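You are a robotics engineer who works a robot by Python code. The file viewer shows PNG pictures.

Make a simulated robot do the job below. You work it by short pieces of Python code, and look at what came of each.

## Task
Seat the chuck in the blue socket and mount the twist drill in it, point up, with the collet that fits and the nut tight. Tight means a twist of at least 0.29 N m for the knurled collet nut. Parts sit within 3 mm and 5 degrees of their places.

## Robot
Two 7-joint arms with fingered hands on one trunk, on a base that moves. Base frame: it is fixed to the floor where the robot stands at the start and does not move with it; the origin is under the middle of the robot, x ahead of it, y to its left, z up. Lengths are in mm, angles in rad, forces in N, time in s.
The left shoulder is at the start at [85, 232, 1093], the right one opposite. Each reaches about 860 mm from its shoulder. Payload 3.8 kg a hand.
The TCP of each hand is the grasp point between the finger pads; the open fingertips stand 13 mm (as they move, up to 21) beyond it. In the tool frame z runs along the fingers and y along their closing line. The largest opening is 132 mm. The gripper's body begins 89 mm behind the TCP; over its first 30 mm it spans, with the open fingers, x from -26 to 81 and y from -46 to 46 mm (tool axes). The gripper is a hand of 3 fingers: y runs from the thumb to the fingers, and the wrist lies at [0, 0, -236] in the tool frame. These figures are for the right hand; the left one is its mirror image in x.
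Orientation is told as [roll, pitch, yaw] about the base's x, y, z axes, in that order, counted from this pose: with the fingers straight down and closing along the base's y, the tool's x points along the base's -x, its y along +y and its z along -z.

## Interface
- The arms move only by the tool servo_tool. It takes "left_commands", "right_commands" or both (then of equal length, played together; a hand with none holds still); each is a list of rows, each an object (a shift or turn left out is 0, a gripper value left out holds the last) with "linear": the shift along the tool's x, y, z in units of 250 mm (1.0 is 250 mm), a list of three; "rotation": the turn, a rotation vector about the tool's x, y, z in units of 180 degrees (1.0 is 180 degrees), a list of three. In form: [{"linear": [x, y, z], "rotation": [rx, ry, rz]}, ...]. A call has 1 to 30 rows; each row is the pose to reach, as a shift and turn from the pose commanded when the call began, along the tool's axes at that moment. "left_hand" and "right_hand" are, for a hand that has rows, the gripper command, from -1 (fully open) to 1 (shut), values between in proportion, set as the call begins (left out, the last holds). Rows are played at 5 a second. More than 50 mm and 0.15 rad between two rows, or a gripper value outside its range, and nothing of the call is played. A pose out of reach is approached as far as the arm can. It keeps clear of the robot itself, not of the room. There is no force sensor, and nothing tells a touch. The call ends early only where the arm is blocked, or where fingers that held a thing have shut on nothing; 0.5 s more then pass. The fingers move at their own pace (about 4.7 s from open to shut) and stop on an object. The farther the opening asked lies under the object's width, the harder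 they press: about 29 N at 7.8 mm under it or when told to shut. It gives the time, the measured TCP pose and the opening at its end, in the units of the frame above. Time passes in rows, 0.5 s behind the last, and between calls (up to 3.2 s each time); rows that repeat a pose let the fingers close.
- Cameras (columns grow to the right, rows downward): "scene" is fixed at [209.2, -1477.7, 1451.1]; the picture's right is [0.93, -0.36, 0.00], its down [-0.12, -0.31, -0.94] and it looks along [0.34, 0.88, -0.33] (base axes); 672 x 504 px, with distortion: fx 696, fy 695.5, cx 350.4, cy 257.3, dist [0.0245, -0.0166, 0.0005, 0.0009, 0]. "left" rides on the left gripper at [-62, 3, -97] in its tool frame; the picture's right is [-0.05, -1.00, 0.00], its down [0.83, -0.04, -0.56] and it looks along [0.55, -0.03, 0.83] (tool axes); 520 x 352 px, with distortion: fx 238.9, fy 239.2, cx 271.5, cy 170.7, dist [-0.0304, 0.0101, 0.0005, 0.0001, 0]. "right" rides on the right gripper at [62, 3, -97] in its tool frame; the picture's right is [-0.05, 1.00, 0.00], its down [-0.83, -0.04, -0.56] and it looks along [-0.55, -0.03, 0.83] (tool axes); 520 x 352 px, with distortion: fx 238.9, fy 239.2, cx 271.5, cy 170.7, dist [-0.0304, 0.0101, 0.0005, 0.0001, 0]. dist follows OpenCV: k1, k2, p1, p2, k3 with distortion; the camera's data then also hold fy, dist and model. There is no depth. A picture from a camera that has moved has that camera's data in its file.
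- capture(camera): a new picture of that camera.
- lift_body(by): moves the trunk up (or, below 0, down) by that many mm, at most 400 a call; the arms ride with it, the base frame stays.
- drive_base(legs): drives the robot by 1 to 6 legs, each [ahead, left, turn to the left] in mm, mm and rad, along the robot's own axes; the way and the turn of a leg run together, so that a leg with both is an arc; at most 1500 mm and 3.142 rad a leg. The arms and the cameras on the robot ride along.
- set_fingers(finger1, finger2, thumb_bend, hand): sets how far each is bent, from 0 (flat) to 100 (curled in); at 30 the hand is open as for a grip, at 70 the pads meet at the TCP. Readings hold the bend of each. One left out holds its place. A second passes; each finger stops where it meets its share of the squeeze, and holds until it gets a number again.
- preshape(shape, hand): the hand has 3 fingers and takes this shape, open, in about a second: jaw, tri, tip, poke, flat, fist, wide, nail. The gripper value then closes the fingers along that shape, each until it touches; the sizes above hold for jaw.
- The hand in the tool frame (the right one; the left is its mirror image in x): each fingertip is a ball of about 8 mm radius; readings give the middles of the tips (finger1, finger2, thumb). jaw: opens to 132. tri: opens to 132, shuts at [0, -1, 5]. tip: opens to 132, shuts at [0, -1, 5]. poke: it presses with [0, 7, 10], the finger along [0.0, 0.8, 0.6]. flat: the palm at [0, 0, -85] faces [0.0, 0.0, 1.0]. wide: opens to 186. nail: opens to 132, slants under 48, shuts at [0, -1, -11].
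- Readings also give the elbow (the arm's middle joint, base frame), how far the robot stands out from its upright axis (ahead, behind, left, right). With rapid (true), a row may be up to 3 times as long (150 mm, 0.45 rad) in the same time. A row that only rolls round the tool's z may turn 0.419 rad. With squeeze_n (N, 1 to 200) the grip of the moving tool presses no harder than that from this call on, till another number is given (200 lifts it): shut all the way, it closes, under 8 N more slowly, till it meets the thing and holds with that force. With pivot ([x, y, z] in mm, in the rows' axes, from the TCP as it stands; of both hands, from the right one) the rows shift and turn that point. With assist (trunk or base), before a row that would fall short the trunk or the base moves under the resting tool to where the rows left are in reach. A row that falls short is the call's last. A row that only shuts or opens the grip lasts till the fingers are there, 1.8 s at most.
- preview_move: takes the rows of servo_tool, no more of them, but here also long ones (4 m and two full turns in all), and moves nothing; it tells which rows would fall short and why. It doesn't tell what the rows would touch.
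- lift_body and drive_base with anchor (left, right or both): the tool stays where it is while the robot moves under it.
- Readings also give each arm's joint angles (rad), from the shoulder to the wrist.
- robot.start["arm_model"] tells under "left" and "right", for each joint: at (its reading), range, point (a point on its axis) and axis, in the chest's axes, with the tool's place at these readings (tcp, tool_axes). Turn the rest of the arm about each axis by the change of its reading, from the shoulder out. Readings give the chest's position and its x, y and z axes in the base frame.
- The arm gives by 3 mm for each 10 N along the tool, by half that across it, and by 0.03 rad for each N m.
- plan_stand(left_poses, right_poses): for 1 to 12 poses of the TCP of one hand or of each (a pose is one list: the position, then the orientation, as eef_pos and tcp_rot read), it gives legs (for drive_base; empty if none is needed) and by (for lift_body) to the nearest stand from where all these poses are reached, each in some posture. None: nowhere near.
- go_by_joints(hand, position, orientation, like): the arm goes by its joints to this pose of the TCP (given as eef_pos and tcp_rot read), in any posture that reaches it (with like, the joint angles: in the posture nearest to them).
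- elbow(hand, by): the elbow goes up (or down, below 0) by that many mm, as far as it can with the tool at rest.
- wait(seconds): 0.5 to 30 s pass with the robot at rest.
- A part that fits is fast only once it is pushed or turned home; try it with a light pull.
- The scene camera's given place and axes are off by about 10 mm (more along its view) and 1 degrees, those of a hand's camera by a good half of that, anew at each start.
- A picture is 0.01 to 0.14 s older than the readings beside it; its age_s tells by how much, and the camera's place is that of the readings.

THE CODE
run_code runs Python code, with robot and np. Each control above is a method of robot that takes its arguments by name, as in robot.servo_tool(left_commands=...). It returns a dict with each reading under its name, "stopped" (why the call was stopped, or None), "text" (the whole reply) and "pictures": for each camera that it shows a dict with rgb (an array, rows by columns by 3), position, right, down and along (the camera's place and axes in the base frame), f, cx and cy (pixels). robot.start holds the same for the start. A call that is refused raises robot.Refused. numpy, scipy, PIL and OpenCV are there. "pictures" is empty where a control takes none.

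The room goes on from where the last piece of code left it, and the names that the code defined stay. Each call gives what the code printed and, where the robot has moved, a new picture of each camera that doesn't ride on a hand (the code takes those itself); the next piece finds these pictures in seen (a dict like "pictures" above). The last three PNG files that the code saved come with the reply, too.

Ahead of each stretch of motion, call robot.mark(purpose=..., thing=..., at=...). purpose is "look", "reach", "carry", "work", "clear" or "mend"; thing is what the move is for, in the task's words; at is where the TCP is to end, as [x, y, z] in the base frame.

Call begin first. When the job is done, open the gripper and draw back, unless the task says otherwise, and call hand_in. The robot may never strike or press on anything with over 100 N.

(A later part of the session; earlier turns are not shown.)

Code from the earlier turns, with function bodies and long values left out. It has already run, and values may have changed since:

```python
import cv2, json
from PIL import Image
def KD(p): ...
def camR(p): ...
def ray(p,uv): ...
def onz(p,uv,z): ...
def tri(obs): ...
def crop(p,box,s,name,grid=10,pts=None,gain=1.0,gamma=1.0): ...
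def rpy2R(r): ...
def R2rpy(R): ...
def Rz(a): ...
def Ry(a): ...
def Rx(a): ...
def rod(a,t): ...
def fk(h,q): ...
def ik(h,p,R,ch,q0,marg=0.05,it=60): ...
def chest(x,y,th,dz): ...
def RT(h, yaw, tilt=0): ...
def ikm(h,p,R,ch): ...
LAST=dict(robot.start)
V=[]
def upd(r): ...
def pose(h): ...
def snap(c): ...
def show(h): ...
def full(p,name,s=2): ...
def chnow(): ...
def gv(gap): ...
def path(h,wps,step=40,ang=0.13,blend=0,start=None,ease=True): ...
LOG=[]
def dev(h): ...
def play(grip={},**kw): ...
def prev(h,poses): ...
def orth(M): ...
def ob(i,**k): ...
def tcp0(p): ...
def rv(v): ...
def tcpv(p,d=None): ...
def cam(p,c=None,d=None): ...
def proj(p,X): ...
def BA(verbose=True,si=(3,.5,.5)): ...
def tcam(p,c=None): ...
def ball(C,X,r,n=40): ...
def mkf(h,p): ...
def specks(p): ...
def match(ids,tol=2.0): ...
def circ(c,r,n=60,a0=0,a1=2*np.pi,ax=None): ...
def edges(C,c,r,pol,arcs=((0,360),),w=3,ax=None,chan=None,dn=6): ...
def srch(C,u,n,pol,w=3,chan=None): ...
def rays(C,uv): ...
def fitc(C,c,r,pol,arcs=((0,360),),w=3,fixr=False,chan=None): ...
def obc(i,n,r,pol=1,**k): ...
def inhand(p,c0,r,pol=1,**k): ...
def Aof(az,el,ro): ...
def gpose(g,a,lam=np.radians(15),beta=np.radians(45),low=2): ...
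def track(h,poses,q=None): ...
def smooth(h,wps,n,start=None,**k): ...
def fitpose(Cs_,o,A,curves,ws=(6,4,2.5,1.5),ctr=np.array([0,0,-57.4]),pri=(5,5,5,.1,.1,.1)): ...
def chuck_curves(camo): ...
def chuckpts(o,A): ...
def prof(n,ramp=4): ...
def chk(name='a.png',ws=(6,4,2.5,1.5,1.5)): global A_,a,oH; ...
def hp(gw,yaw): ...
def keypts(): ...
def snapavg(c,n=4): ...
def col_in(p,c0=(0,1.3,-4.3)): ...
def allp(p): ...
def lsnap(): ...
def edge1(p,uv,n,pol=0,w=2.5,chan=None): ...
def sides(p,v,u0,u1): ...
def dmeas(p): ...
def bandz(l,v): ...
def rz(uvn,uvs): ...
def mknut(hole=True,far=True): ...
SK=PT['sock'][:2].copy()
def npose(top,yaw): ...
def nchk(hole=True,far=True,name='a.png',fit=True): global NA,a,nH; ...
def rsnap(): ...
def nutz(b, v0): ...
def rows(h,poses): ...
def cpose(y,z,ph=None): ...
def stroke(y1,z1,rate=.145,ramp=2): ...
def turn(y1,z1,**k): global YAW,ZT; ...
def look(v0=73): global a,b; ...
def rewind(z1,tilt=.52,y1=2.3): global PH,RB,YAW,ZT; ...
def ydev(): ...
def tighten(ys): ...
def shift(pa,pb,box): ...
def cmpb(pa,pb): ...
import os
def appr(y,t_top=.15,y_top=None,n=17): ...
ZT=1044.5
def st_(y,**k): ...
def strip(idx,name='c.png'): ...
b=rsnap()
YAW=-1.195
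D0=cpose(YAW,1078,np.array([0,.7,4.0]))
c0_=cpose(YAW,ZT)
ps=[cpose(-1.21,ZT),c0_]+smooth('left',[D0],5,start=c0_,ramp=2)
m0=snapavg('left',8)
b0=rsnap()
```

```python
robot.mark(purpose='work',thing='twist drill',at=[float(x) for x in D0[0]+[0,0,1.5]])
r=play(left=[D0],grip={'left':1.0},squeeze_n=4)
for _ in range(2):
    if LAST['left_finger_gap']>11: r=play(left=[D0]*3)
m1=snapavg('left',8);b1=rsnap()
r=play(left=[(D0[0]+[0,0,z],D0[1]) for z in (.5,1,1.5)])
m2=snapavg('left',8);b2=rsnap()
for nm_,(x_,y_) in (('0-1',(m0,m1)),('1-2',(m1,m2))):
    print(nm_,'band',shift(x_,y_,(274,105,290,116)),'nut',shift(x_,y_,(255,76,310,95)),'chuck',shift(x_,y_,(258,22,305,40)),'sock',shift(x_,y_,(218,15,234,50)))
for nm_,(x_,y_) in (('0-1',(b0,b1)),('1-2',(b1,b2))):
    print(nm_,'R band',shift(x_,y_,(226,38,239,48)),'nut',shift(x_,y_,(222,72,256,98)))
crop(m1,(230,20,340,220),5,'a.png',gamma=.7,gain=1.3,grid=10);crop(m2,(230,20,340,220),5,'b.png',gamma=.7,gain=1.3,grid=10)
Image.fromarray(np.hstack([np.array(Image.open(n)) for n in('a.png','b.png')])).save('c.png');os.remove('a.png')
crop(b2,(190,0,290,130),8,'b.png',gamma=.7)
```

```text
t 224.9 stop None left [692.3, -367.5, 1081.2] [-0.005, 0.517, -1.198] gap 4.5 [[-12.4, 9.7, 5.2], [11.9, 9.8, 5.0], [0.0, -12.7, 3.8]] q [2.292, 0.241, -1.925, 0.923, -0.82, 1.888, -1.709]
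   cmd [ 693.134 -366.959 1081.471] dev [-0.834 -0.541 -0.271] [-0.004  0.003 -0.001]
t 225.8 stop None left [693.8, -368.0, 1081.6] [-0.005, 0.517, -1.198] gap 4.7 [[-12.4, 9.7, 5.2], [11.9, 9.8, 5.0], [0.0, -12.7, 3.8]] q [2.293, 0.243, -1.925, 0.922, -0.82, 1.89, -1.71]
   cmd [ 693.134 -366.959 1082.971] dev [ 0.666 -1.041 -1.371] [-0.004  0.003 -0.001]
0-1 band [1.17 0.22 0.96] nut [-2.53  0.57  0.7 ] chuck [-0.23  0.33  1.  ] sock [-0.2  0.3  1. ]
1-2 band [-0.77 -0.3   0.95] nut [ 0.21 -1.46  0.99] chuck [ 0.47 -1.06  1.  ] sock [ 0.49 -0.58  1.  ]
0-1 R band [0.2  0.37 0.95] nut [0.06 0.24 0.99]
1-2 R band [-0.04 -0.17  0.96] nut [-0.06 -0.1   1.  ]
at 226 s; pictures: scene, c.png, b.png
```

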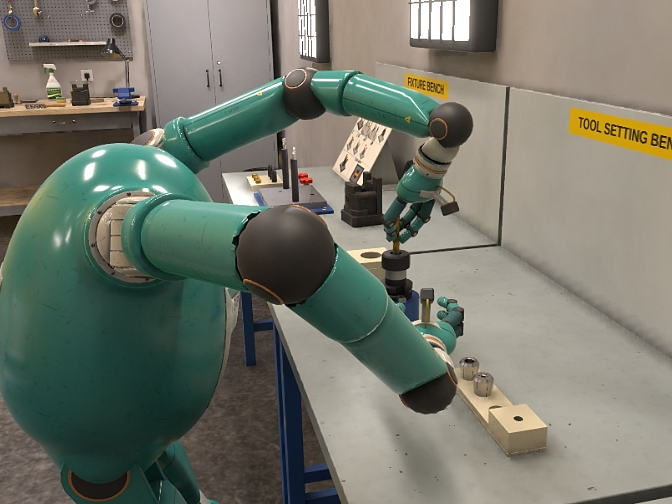

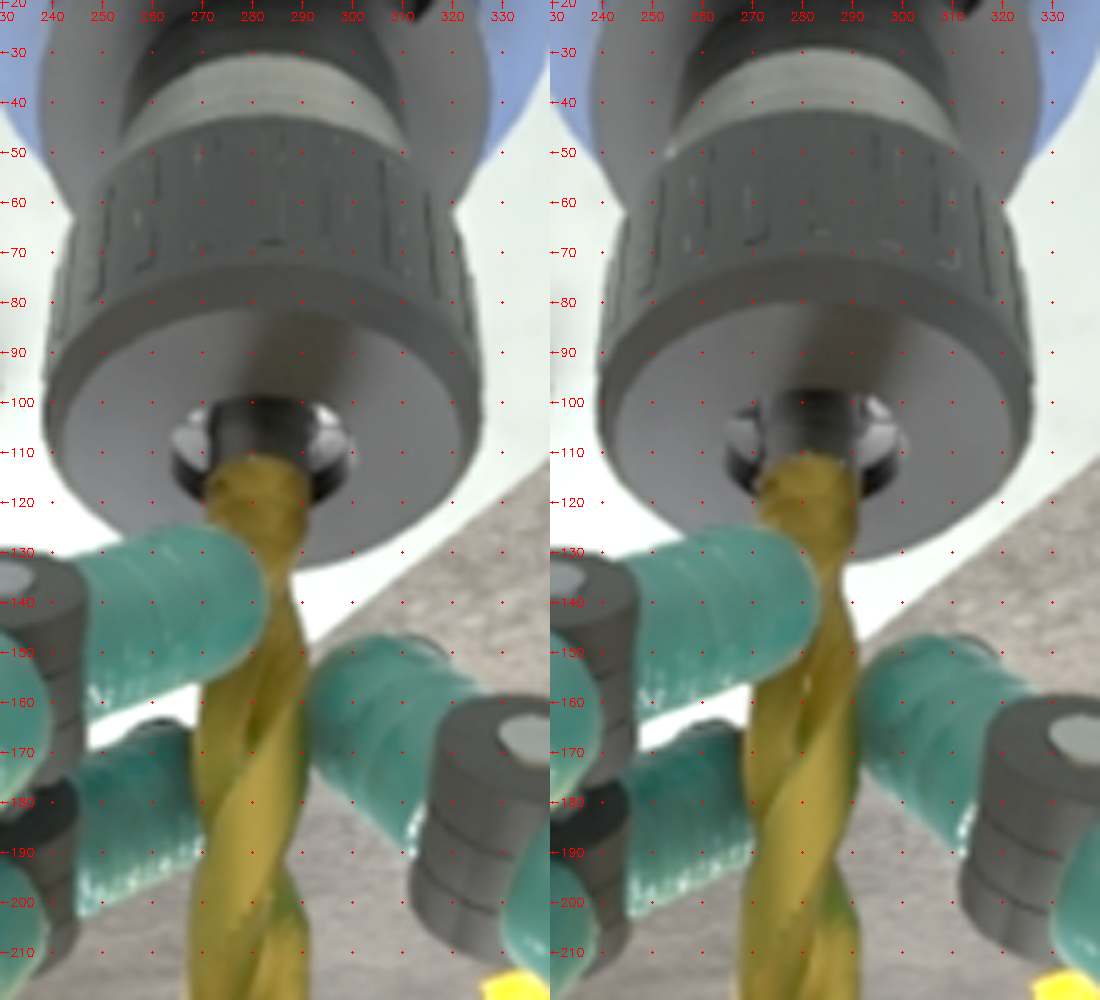

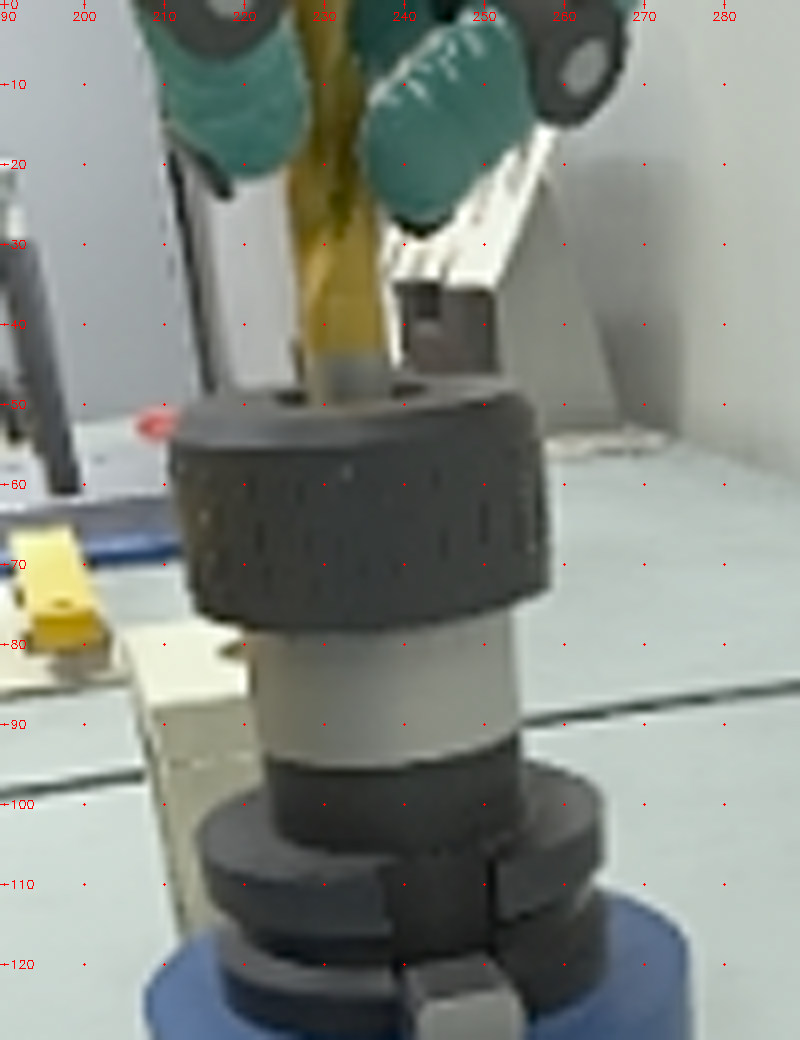

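```python
print(type(V),len(V))
it=V.items() if isinstance(V,dict) else enumerate(V)
for i,v in it:
    try: print(i,v['cam'],np.round(v['position']),np.round(v['along'],2), v.get('t'))
    except Exception as e: print(i,e)
for i,(h,c,l) in enumerate(LOG[:42]):
    print(i,h,l['t'],np.round(c[0],1),l[h+'_eef_pos'],l[h+'_finger_gap'])
```

```text
ne [  209. -1478.  1451.] [ 0.34  0.88 -0.33] None
58 right [ 628. -443. 1187.] [ 0.53  0.65 -0.54] None
59 left [ 600.  -97. 1101.] [ 0.35 -0.81 -0.46] None
60 scene [  209. -1478.  1451.] [ 0.34  0.88 -0.33] None
61 right [ 628. -443. 1181.] [ 0.53  0.65 -0.55] None
62 left [ 600.  -97. 1101.] [ 0.35 -0.81 -0.46] None
63 right [ 628. -442. 1146.] [ 0.53  0.65 -0.54] None
64 left [ 600.  -97. 1101.] [ 0.35 -0.81 -0.46] None
65 left [ 600.  -97. 1101.] [ 0.35 -0.81 -0.46] None
66 left [583. -65. 972.] [ 0.38 -0.78 -0.5 ] None
67 right [ 606. -660. 1083.] [ 0.31  0.77 -0.56] None
68 scene [  209. -1478.  1451.] [ 0.34  0.88 -0.33] None
69 left [584. -65. 940.] [ 0.38 -0.78 -0.5 ] None
70 left [583. -65. 966.] [ 0.38 -0.78 -0.5 ] None
71 right [ 607. -660. 1083.] [ 0.31  0.77 -0.56] None
72 left [ 627. -288. 1232.] [ 0.58 -0.63 -0.51] None
73 scene [  209. -1478.  1451.] [ 0.34  0.88 -0.33] None
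74 left [ 625. -291. 1115.] [ 0.58 -0.62 -0.52] None
75 right [ 607. -660. 1083.] [ 0.31  0.77 -0.56] None
76 scene [  209. -1478.  1451.] [ 0.34  0.88 -0.33] None
77 left [ 626. -290. 1108.] [ 0.58 -0.62 -0.52] None
78 right [ 607. -660. 1083.] [ 0.31  0.77 -0.56] None
79 left [ 626. -292. 1105.] [ 0.59 -0.63 -0.51] None
80 right [ 606. -660. 1083.] [ 0.31  0.77 -0.56] None
81 left [ 753. -285. 1104.] [-0.51 -0.69 -0.51] None
82 right [ 606. -660. 1083.] [ 0.31  0.77 -0.56] None
83 left [ 759. -438. 1103.] [-0.58  0.63 -0.51] None
84 right [ 606. -660. 1083.] [ 0.31  0.77 -0.56] None
85 left [ 610. -418. 1103.] [ 0.72  0.47 -0.51] None
86 right [ 606. -660. 1085.] [ 0.31  0.77 -0.56] None
87 left [ 621. -289. 1093.] [ 0.62 -0.64 -0.44] None
88 right [ 606. -661. 1085.] [ 0.31  0.77 -0.56] None
89 scene [  209. -1478.  1451.] [ 0.34  0.88 -0.33] None
90 left [ 771. -296. 1091.] [-0.67 -0.6  -0.44] None
91 left [ 756. -448. 1091.] [-0.54  0.71 -0.44] None
92 left [ 606. -421. 1090.] [ 0.75  0.49 -0.45] None
93 left [ 606. -421. 1090.] [ 0.75  0.49 -0.45] None
94 right [ 607. -660. 1085.] [ 0.31  0.77 -0.56] None
95 left [ 621. -288. 1091.] [ 0.62 -0.65 -0.44] None
96 left [ 621. -288. 1091.] [ 0.62 -0.65 -0.44] None
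97 left [ 771. -294. 1090.] [-0.66 -0.6  -0.45] None
98 left [ 756. -448. 1089.] [-0.55  0.71 -0.44] None
99 left [ 605. -420. 1090.] [ 0.75  0.48 -0.44] None
100 left [ 605. -420. 1090.] [ 0.75  0.48 -0.44] None
101 right [ 607. -660. 1085.] [ 0.31  0.77 -0.56] None
102 left [ 622. -288. 1090.] [ 0.62 -0.64 -0.45] None
103 left [ 622. -288. 1090.] [ 0.62 -0.64 -0.45] None
104 left [ 770. -295. 1087.] [-0.66 -0.6  -0.44] None
105 left [ 756. -448. 1087.] [-0.55  0.71 -0.44] None
106 left [ 606. -420. 1088.] [ 0.75  0.49 -0.45] None
107 left [ 606. -420. 1088.] [ 0.75  0.49 -0.45] None
108 right [ 606. -660. 1085.] [ 0.31  0.77 -0.56] None
109 left [ 620. -289. 1089.] [ 0.62 -0.65 -0.44] None
110 left [ 620. -289. 1089.] [ 0.62 -0.65 -0.44] None
111 left [ 737. -270. 1088.] [-0.38 -0.81 -0.45] None
112 left [ 797. -371. 1088.] [-0.9   0.05 -0.44] None
113 left [ 719. -466. 1087.] [-0.23  0.87 -0.44] None
114 left [ 606. -420. 1088.] [ 0.75  0.48 -0.45] None
115 left [ 606. -420. 1088.] [ 0.75  0.48 -0.45] None
116 right [ 607. -660. 1085.] [ 0.31  0.77 -0.56] None
117 left [ 778. -302. 1088.] [-0.72 -0.53 -0.45] None
118 left [ 778. -302. 1088.] [-0.72 -0.53 -0.45] None
119 left [ 788. -406. 1087.] [-0.82  0.36 -0.44] None
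120 left [ 706. -467. 1088.] [-0.12  0.89 -0.44] None
121 left [ 706. -467. 1088.] [-0.12  0.89 -0.44] None
122 right [ 606. -660. 1085.] [ 0.31  0.77 -0.56] None
123 left [ 706. -470. 1088.] [-0.12  0.89 -0.45] None
124 right [ 607. -661. 1084.] [ 0.31  0.77 -0.56] None
125 scene [  209. -1478.  1451.] [ 0.34  0.88 -0.33] None
126 right [ 607. -661. 1084.] [ 0.31  0.77 -0.56] None
127 scene [  209. -1478.  1451.] [ 0.34  0.88 -0.33] None
128 right [ 654. -458. 1149.] [ 0.32  0.77 -0.56] None
129 right [ 654. -458. 1149.] [ 0.32  0.77 -0.56] None
130 right [ 655. -458. 1153.] [ 0.32  0.77 -0.56] None
131 right [ 655. -458. 1153.] [ 0.32  0.77 -0.56] None
132 right [ 654. -456. 1147.] [ 0.32  0.77 -0.55] None
133 right [ 607. -660. 1084.] [ 0.32  0.77 -0.56] None
134 left [ 760. -445. 1088.] [-0.58  0.68 -0.44] None
135 left [ 760. -445. 1088.] [-0.58  0.68 -0.44] None
136 left [ 760. -445. 1088.] [-0.58  0.68 -0.45] None
137 left [ 760. -445. 1088.] [-0.58  0.68 -0.45] None
138 left [ 777. -429. 1088.] [-0.72  0.53 -0.45] None
139 left [ 777. -429. 1088.] [-0.72  0.53 -0.45] None
140 left [ 797. -352. 1090.] [-0.88 -0.12 -0.45] None
141 left [ 797. -352. 1090.] [-0.88 -0.12 -0.45] None
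142 right [ 608. -659. 1084.] [ 0.32  0.77 -0.56] None
143 left [ 747. -458. 1089.] [-0.47  0.76 -0.45] None
144 left [ 747. -458. 1089.] [-0.47  0.76 -0.45] None
145 right [ 609. -660. 1083.] [ 0.32  0.77 -0.56] None
146 left [ 734. -464. 1090.] [-0.36  0.82 -0.45] None
147 left [ 734. -464. 1090.] [-0.36  0.82 -0.45] None
148 right [ 609. -660. 1083.] [ 0.32  0.77 -0.56] None
149 left [ 734. -461. 1136.] [-0.36  0.82 -0.45] None
150 right [ 607. -659. 1084.] [ 0.32  0.77 -0.56] None
151 left [ 734. -461. 1136.] [-0.36  0.82 -0.45] None
152 right [ 607. -660. 1084.] [ 0.32  0.77 -0.56] None
153 left [ 734. -460. 1137.] [-0.36  0.82 -0.45] None
154 right [ 607. -660. 1084.] [ 0.32  0.77 -0.56] None
0 left 7.8 [ 739.  -128.7 1066. ] [738.9, -127.4, 1066.1] 65.8
1 left 9.0 [ 738.8 -129.6 1013. ] [737.9, -131.0, 1013.7] 51.2
2 left 10.6 [ 738.8 -129.6 1013. ] [739.3, -130.2, 1012.2] 32.7
3 left 13.0 [ 738.8 -129.6 1135. ] [736.9, -130.8, 1136.6] 32.4
4 left 14.8 [ 694.6 -364.  1037. ] [712.3, -264.2, 1136.4] 8.0
5 left 19.5 [ 652.9 -202.   944.5] [654.0, -204.9, 945.1] 84.6
6 left 20.9 [ 664.5 -193.8  894.4] [664.3, -192.6, 893.3] 84.6
7 left 22.9 [ 664.5 -193.8  894.4] [664.7, -192.9, 893.3] 55.2
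8 left 24.2 [ 664.5 -202.8  905.4] [665.5, -201.8, 905.2] 54.7
9 left 28.6 [ 747.6 -228.3  965.1] [748.7, -227.6, 963.8] 54.6
10 left 30.9 [ 739.3 -241.1  992.4] [741.3, -239.1, 991.8] 54.6
11 left 37.4 [ 690.2 -364.9 1007.5] [690.0, -364.9, 1007.7] 54.7
12 left 39.1 [ 690.2 -364.9  979.5] [690.2, -367.3, 983.9] 54.7
13 left 40.2 [ 691.8 -364.9  978.5] [691.1, -365.2, 984.2] 54.7
14 left 41.5 [ 691.8 -364.9  974. ] [691.3, -366.3, 980.1] 55.1
15 left 42.9 [ 691.8 -364.9  982. ] [691.5, -365.3, 981.0] 85.8
16 left 45.6 [ 640. -190. 1045.] [640.9, -191.9, 1046.0] 85.9
17 right 52.4 [ 732.3 -667.3  926.7] [732.6, -667.7, 925.7] 40.9
18 right 53.6 [ 732.  -667.3  900.7] [731.7, -666.4, 899.0] 40.9
19 right 55.2 [ 732.  -667.3  900.7] [732.4, -666.9, 900.4] 24.5
20 right 56.8 [ 732.  -667.3  950.7] [731.4, -666.6, 949.8] 24.5
21 right 61.6 [ 694.  -366.7 1062. ] [693.9, -365.9, 1063.4] 24.5
22 right 62.7 [ 694.  -366.7 1043. ] [693.7, -366.6, 1043.9] 24.5
23 right 63.9 [ 694.  -366.7 1043. ] [693.4, -366.6, 1043.5] 41.3
24 right 69.6 [ 696.9 -751.9  948. ] [696.4, -753.1, 948.2] 33.5
25 right 71.9 [ 700.9 -748.9  957. ] [700.4, -749.6, 957.3] 33.5
26 right 73.0 [ 720.8 -733.7  951. ] [719.8, -734.2, 950.5] 21.7
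27 right 74.5 [ 720.8 -733.7  951. ] [719.6, -734.4, 950.5] 7.8
28 right 76.6 [ 720.8 -733.7 1009. ] [720.0, -734.0, 1009.4] 7.8
29 right 81.5 [ 690.1 -368.  1132.1] [689.7, -367.9, 1131.5] 7.8
30 right 82.3 [ 690.4 -366.3 1124.9] [689.6, -367.4, 1125.1] 7.9
31 right 83.4 [ 691.5 -366.6 1117.9] [690.7, -367.1, 1117.1] 7.9
32 right 85.4 [ 691.7 -366.7 1080.9] [691.8, -367.1, 1083.0] 8.3
33 right 86.7 [ 691.7 -366.7 1082.9] [691.8, -367.1, 1082.9] 42.0
34 left 89.8 [ 628.1 -154.1  911.5] [628.3, -154.9, 911.1] 63.8
35 right 89.8 [ 645. -570. 1020.] [643.6, -571.3, 1020.2] 48.2
36 left 91.1 [ 627.1 -154.3  878.6] [625.8, -156.1, 881.0] 63.8
37 left 92.9 [ 627.1 -154.3  878.6] [625.7, -155.9, 880.9] 44.5
38 left 94.2 [ 627.1 -154.3  906.6] [625.8, -154.0, 906.2] 44.3
39 left 99.0 [ 692.7 -362.6 1168.7] [693.5, -362.5, 1169.0] 44.3
40 left 101.7 [ 692.6 -362.6 1053.7] [692.6, -363.3, 1052.7] 44.3
41 left 102.8 [ 692.8 -362.6 1045.7] [692.3, -362.8, 1045.6] 44.1
at 226 s; pictures: none, as the robot has not moved
```

```python
for i in range(30,68):
    v=V[i];q_=np.ravel(proj(cam(v),np.array([SK[0],SK[1],1030.])))
    print(i,v['cam'],np.round(v['position']),np.round(q_),end=' | ')
def tile(i,z=1025,half=55,size=450):
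    v=V[i];c_=cam(v);Xc=np.array([SK[0],SK[1],z]);q_=np.ravel(proj(c_,Xc));dd=(Xc-c_['position'])@c_['along'];hh=half*c_['f']/dd
    s_=size/(2*hh);M=np.array([[s_,0,size/2-s_*q_[0]],[0,s_,size/2-s_*q_[1]]])
    im=cv2.warpAffine(((v['rgb']/255.)**.7*255).astype(np.uint8),M,(size,size),flags=cv2.INTER_CUBIC);cv2.putText(im,str(i),(5,20),0,.7,(255,0,0),2);return im
ids=[i for i in range(30,68) if V[i]['cam']!='scene' and (np.array([SK[0],SK[1],1030.])-V[i]['position'])@V[i]['along']>50 and 0<np.ravel(proj(cam(V[i]),np.array([SK[0],SK[1],1030.])))[1]<352]
print(ids)
ids=ids[-20:];T_=[tile(i,size=300) for i in ids];T_+=[T_[0]*0]*(20-len(T_))
Image.fromarray(np.vstack([np.hstack(T_[j*5:j*5+5]) for j in range(4)])).save('a.png')
Image.fromarray(np.hstack([tile(i,1015,50,520) for i in (71,80,150)])).save('b.png')
```

```text
30 left [ 628. -272. 1016.] [285. 261.] | 31 scene [  209. -1478.  1451.] [395. 260.] | 32 scene [  209. -1478.  1451.] [395. 260.] | 33 left [ 628. -272. 1016.] [285. 261.] | 34 left [ 628. -274. 1010.] [285. 272.] | 35 scene [  209. -1478.  1451.] [395. 260.] | 36 left [ 629. -272. 1013.] [283. 268.] | 37 scene [  209. -1478.  1451.] [395. 260.] | 38 left [ 600.  -98. 1102.] [258. 225.] | 39 right [ 669. -710. 1182.] [493. 286.] | 40 scene [  209. -1478.  1451.] [395. 260.] | 41 right [ 690. -714. 1027.] [845. 701.] | 42 right [ 690. -711.  998.] [1296. 1179.] | 43 right [ 690. -712. 1050.] [697. 541.] | 44 scene [  209. -1478.  1451.] [395. 260.] | 45 right [ 655. -414. 1162.] [270. 132.] | 46 left [ 600.  -97. 1101.] [258. 225.] | 47 right [ 654. -414. 1142.] [271. 151.] | 48 left [ 600.  -97. 1101.] [258. 225.] | 49 scene [  209. -1478.  1451.] [395. 260.] | 50 right [ 618. -809.  887.] [491. 118.] | 51 right [ 625. -810. 1022.] [-13.  14.] | 52 right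 [ 646. -796. 1016.] [-43.   5.] | 53 right [ 645. -796. 1074.] [-1. 70.] | 54 scene [  209. -1478.  1451.] [395. 260.] | 55 right [ 628. -445. 1195.] [277. 289.] | 56 left [ 600.  -97. 1101.] [258. 225.] | 57 scene [  209. -1478.  1451.] [395. 260.] | 58 right [ 628. -443. 1187.] [278. 286.] | 59 left [ 600.  -97. 1101.] [258. 225.] | 60 scene [  209. -1478.  1451.] [395. 260.] | 61 right [ 628. -443. 1181.] [278. 281.] | 62 left [ 600.  -97. 1101.] [258. 225.] | 63 right [ 628. -442. 1146.] [275. 246.] | 64 left [ 600.  -97. 1101.] [258. 225.] | 65 left [ 600.  -97. 1101.] [258. 225.] | 66 left [583. -65. 972.] [239. 365.] | 67 right [ 606. -660. 1083.] [236.  61.] | [30, 33, 34, 36, 38, 39, 45, 46, 47, 48, 50, 51, 52, 53, 55, 56, 58, 59, 61, 62, 63, 64, 65, 67]
at 226 s; pictures: a.png, b.png
```

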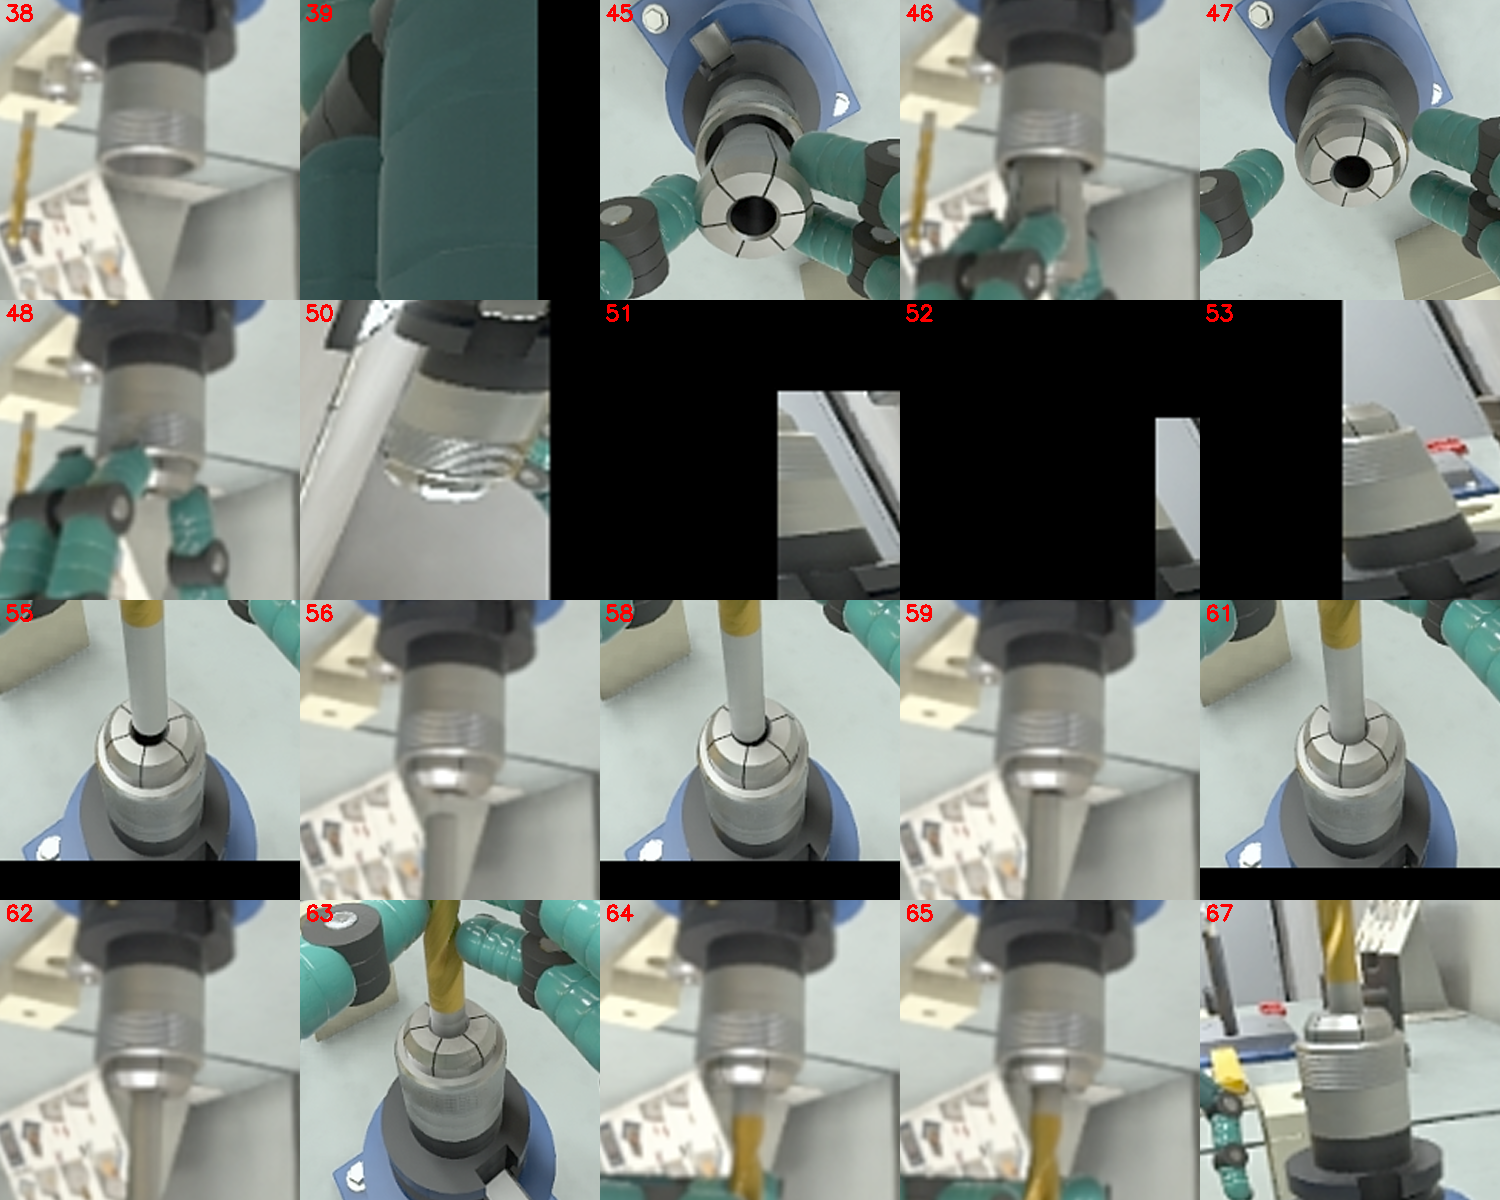

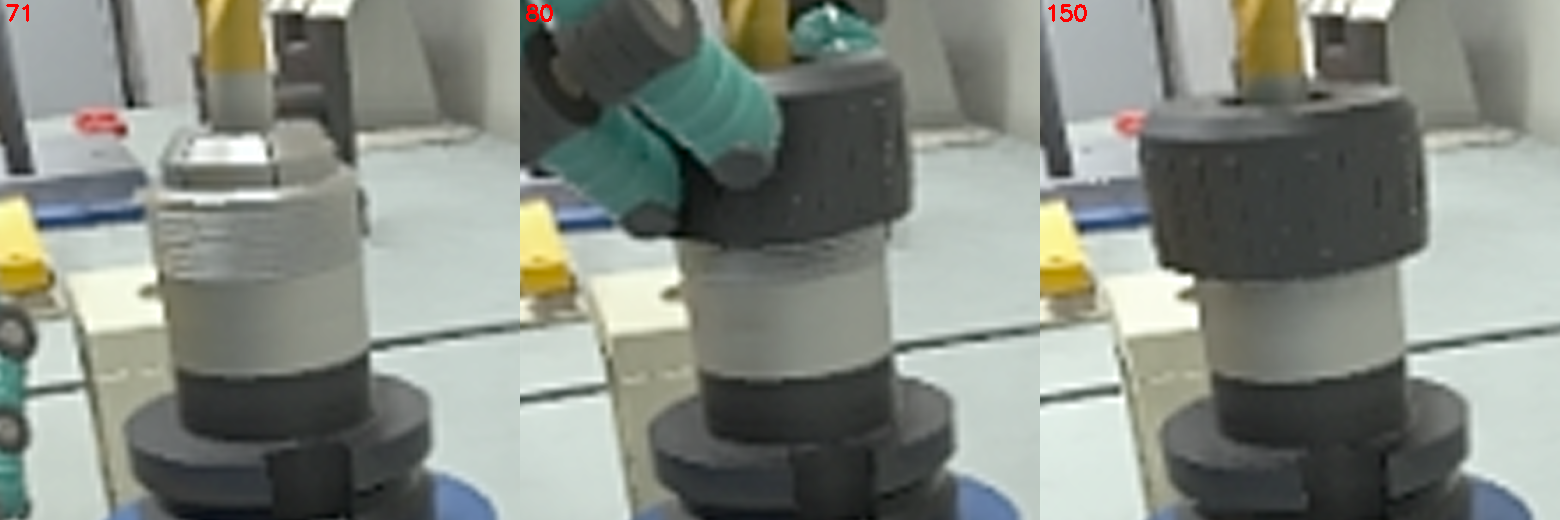

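```python
LP=(np.array([650.,-250.,1190.]),Rz(-.95)@RT('left',0,0.05))
robot.mark(purpose='clear',thing='twist drill',at=[float(x) for x in LP[0]])
Dn=(D0[0]-[0,0,.5],D0[1])
top=(np.array([SK[0],SK[1],1186.]),Rz(-1.05)@RT('left',0,.15))
ps=[Dn]*3+smooth('left',[top,LP],11,start=Dn,ramp=4,blend=20)
if prev('left',ps).startswith('every'):
    r=play(left=[D0,Dn])
    r=play(left=ps,grip={'left':gv(70)})
bf=rsnap();print(nutz(bf,77))
print('vs. first seating: band',shift(V[126],bf,(226,36,239,47)),'nut',shift(V[126],bf,(222,72,256,98)),'flange',shift(V[126],bf,(215,100,268,124)),'socket',shift(V[126],bf,(205,135,300,225)))
crop(bf,(180,0,310,230),5,'a.png',gamma=.7)
sf=snapavg('scene');crop(sf,(330,170,570,470),4,'b.png',grid=20)
print('scene tip',shift(V[127],sf,(389,200,403,220)),'nut',shift(V[127],sf,(380,245,412,280)))
```

```text
every row is in reach
left fingertips at the last pose, as now bent (base frame): [[664.0, -255.0, 1184.0], [650.0, -235.0, 1185.0], [640.0, -258.0, 1185.0]]
t 226.2 stop None left [693.9, -368.6, 1081.6] [-0.005, 0.517, -1.198] gap 4.7 [[-12.4, 9.7, 5.2], [11.9, 9.8, 5.0], [0.0, -12.7, 3.8]] q [2.292, 0.241, -1.925, 0.922, -0.82, 1.888, -1.71]
   cmd [ 693.134 -366.959 1080.971] dev [ 0.766 -1.641  0.629] [-0.004  0.003 -0.001]
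t 230.7 stop None left [649.4, -251.0, 1189.1] [-0.002, 0.05, -0.95] gap 69.4 [[-12.8, 42.3, 6.0], [11.7, 43.1, 5.5], [0.9, -42.5, 5.3]] q [2.573, 1.023, -1.859, 1.723, -0.782, 1.546, -1.368]
   cmd [ 650. -250. 1190.] dev [-0.6 -1.  -0.9] [-0.001  0.002  0.   ]
(np.float64(78.8), np.float64(1016.4))
vs. first seating: band [-0.78 -0.16  0.92] nut [-0.77  0.41  0.99] flange [-0.71  0.43  0.99] socket [-0.55  0.76  0.99]
scene tip [-0.11  0.08  0.99] nut [-0.01 -0.02  1.  ]
at 231 s; pictures: scene, a.png, b.png
```

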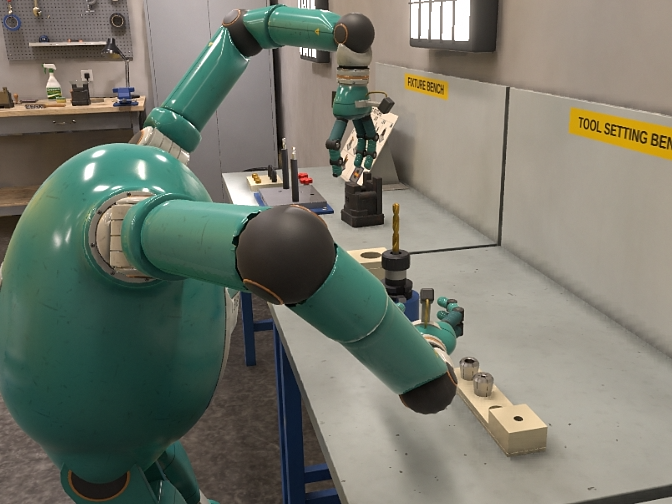

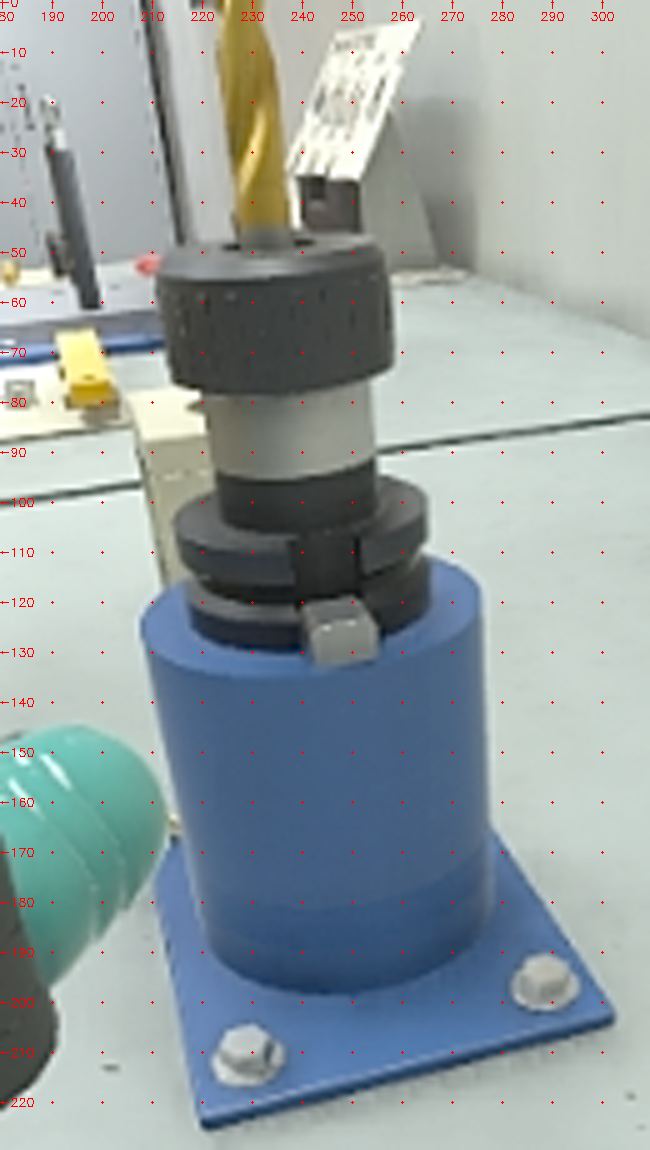

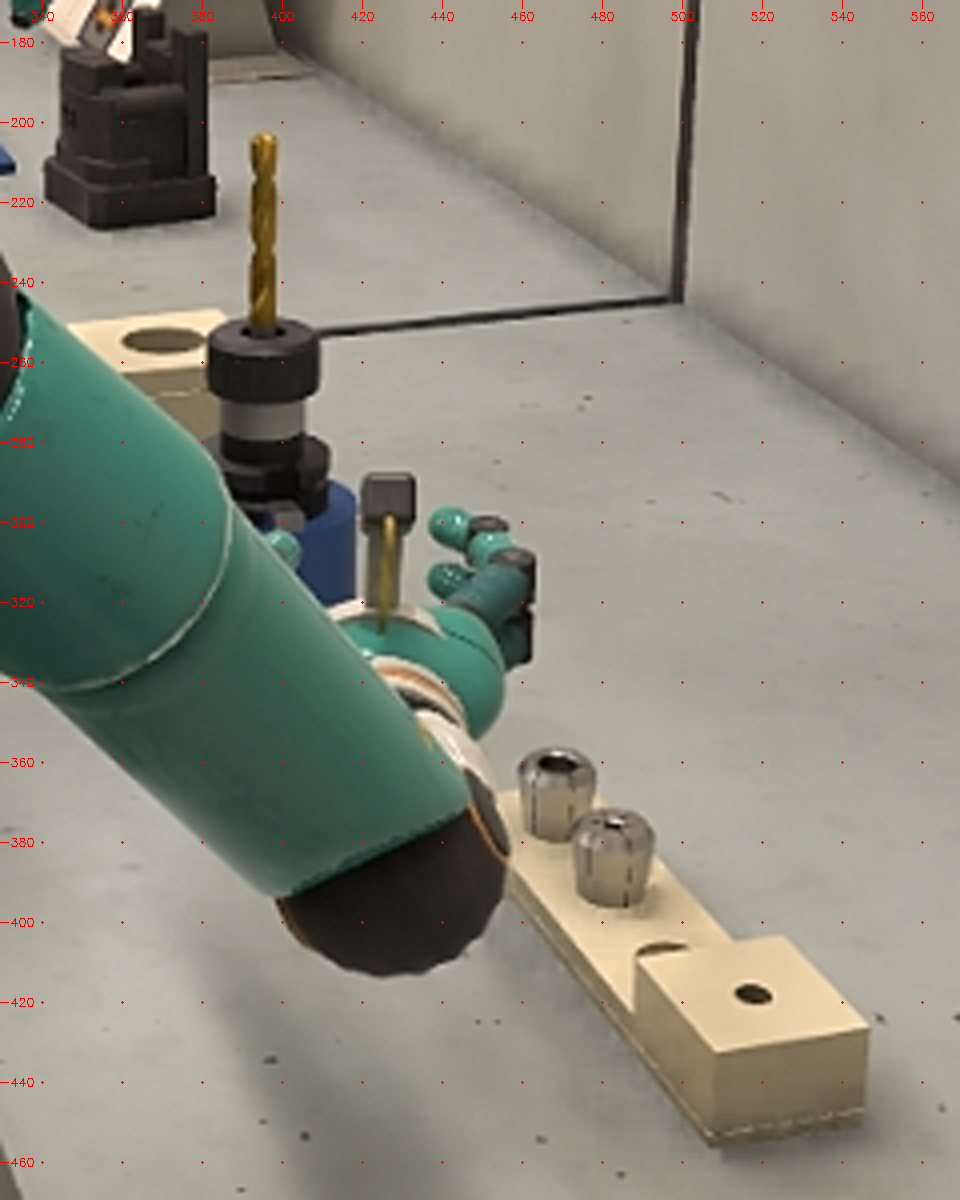

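Request:
hand_in()

```text
Handed in.
```

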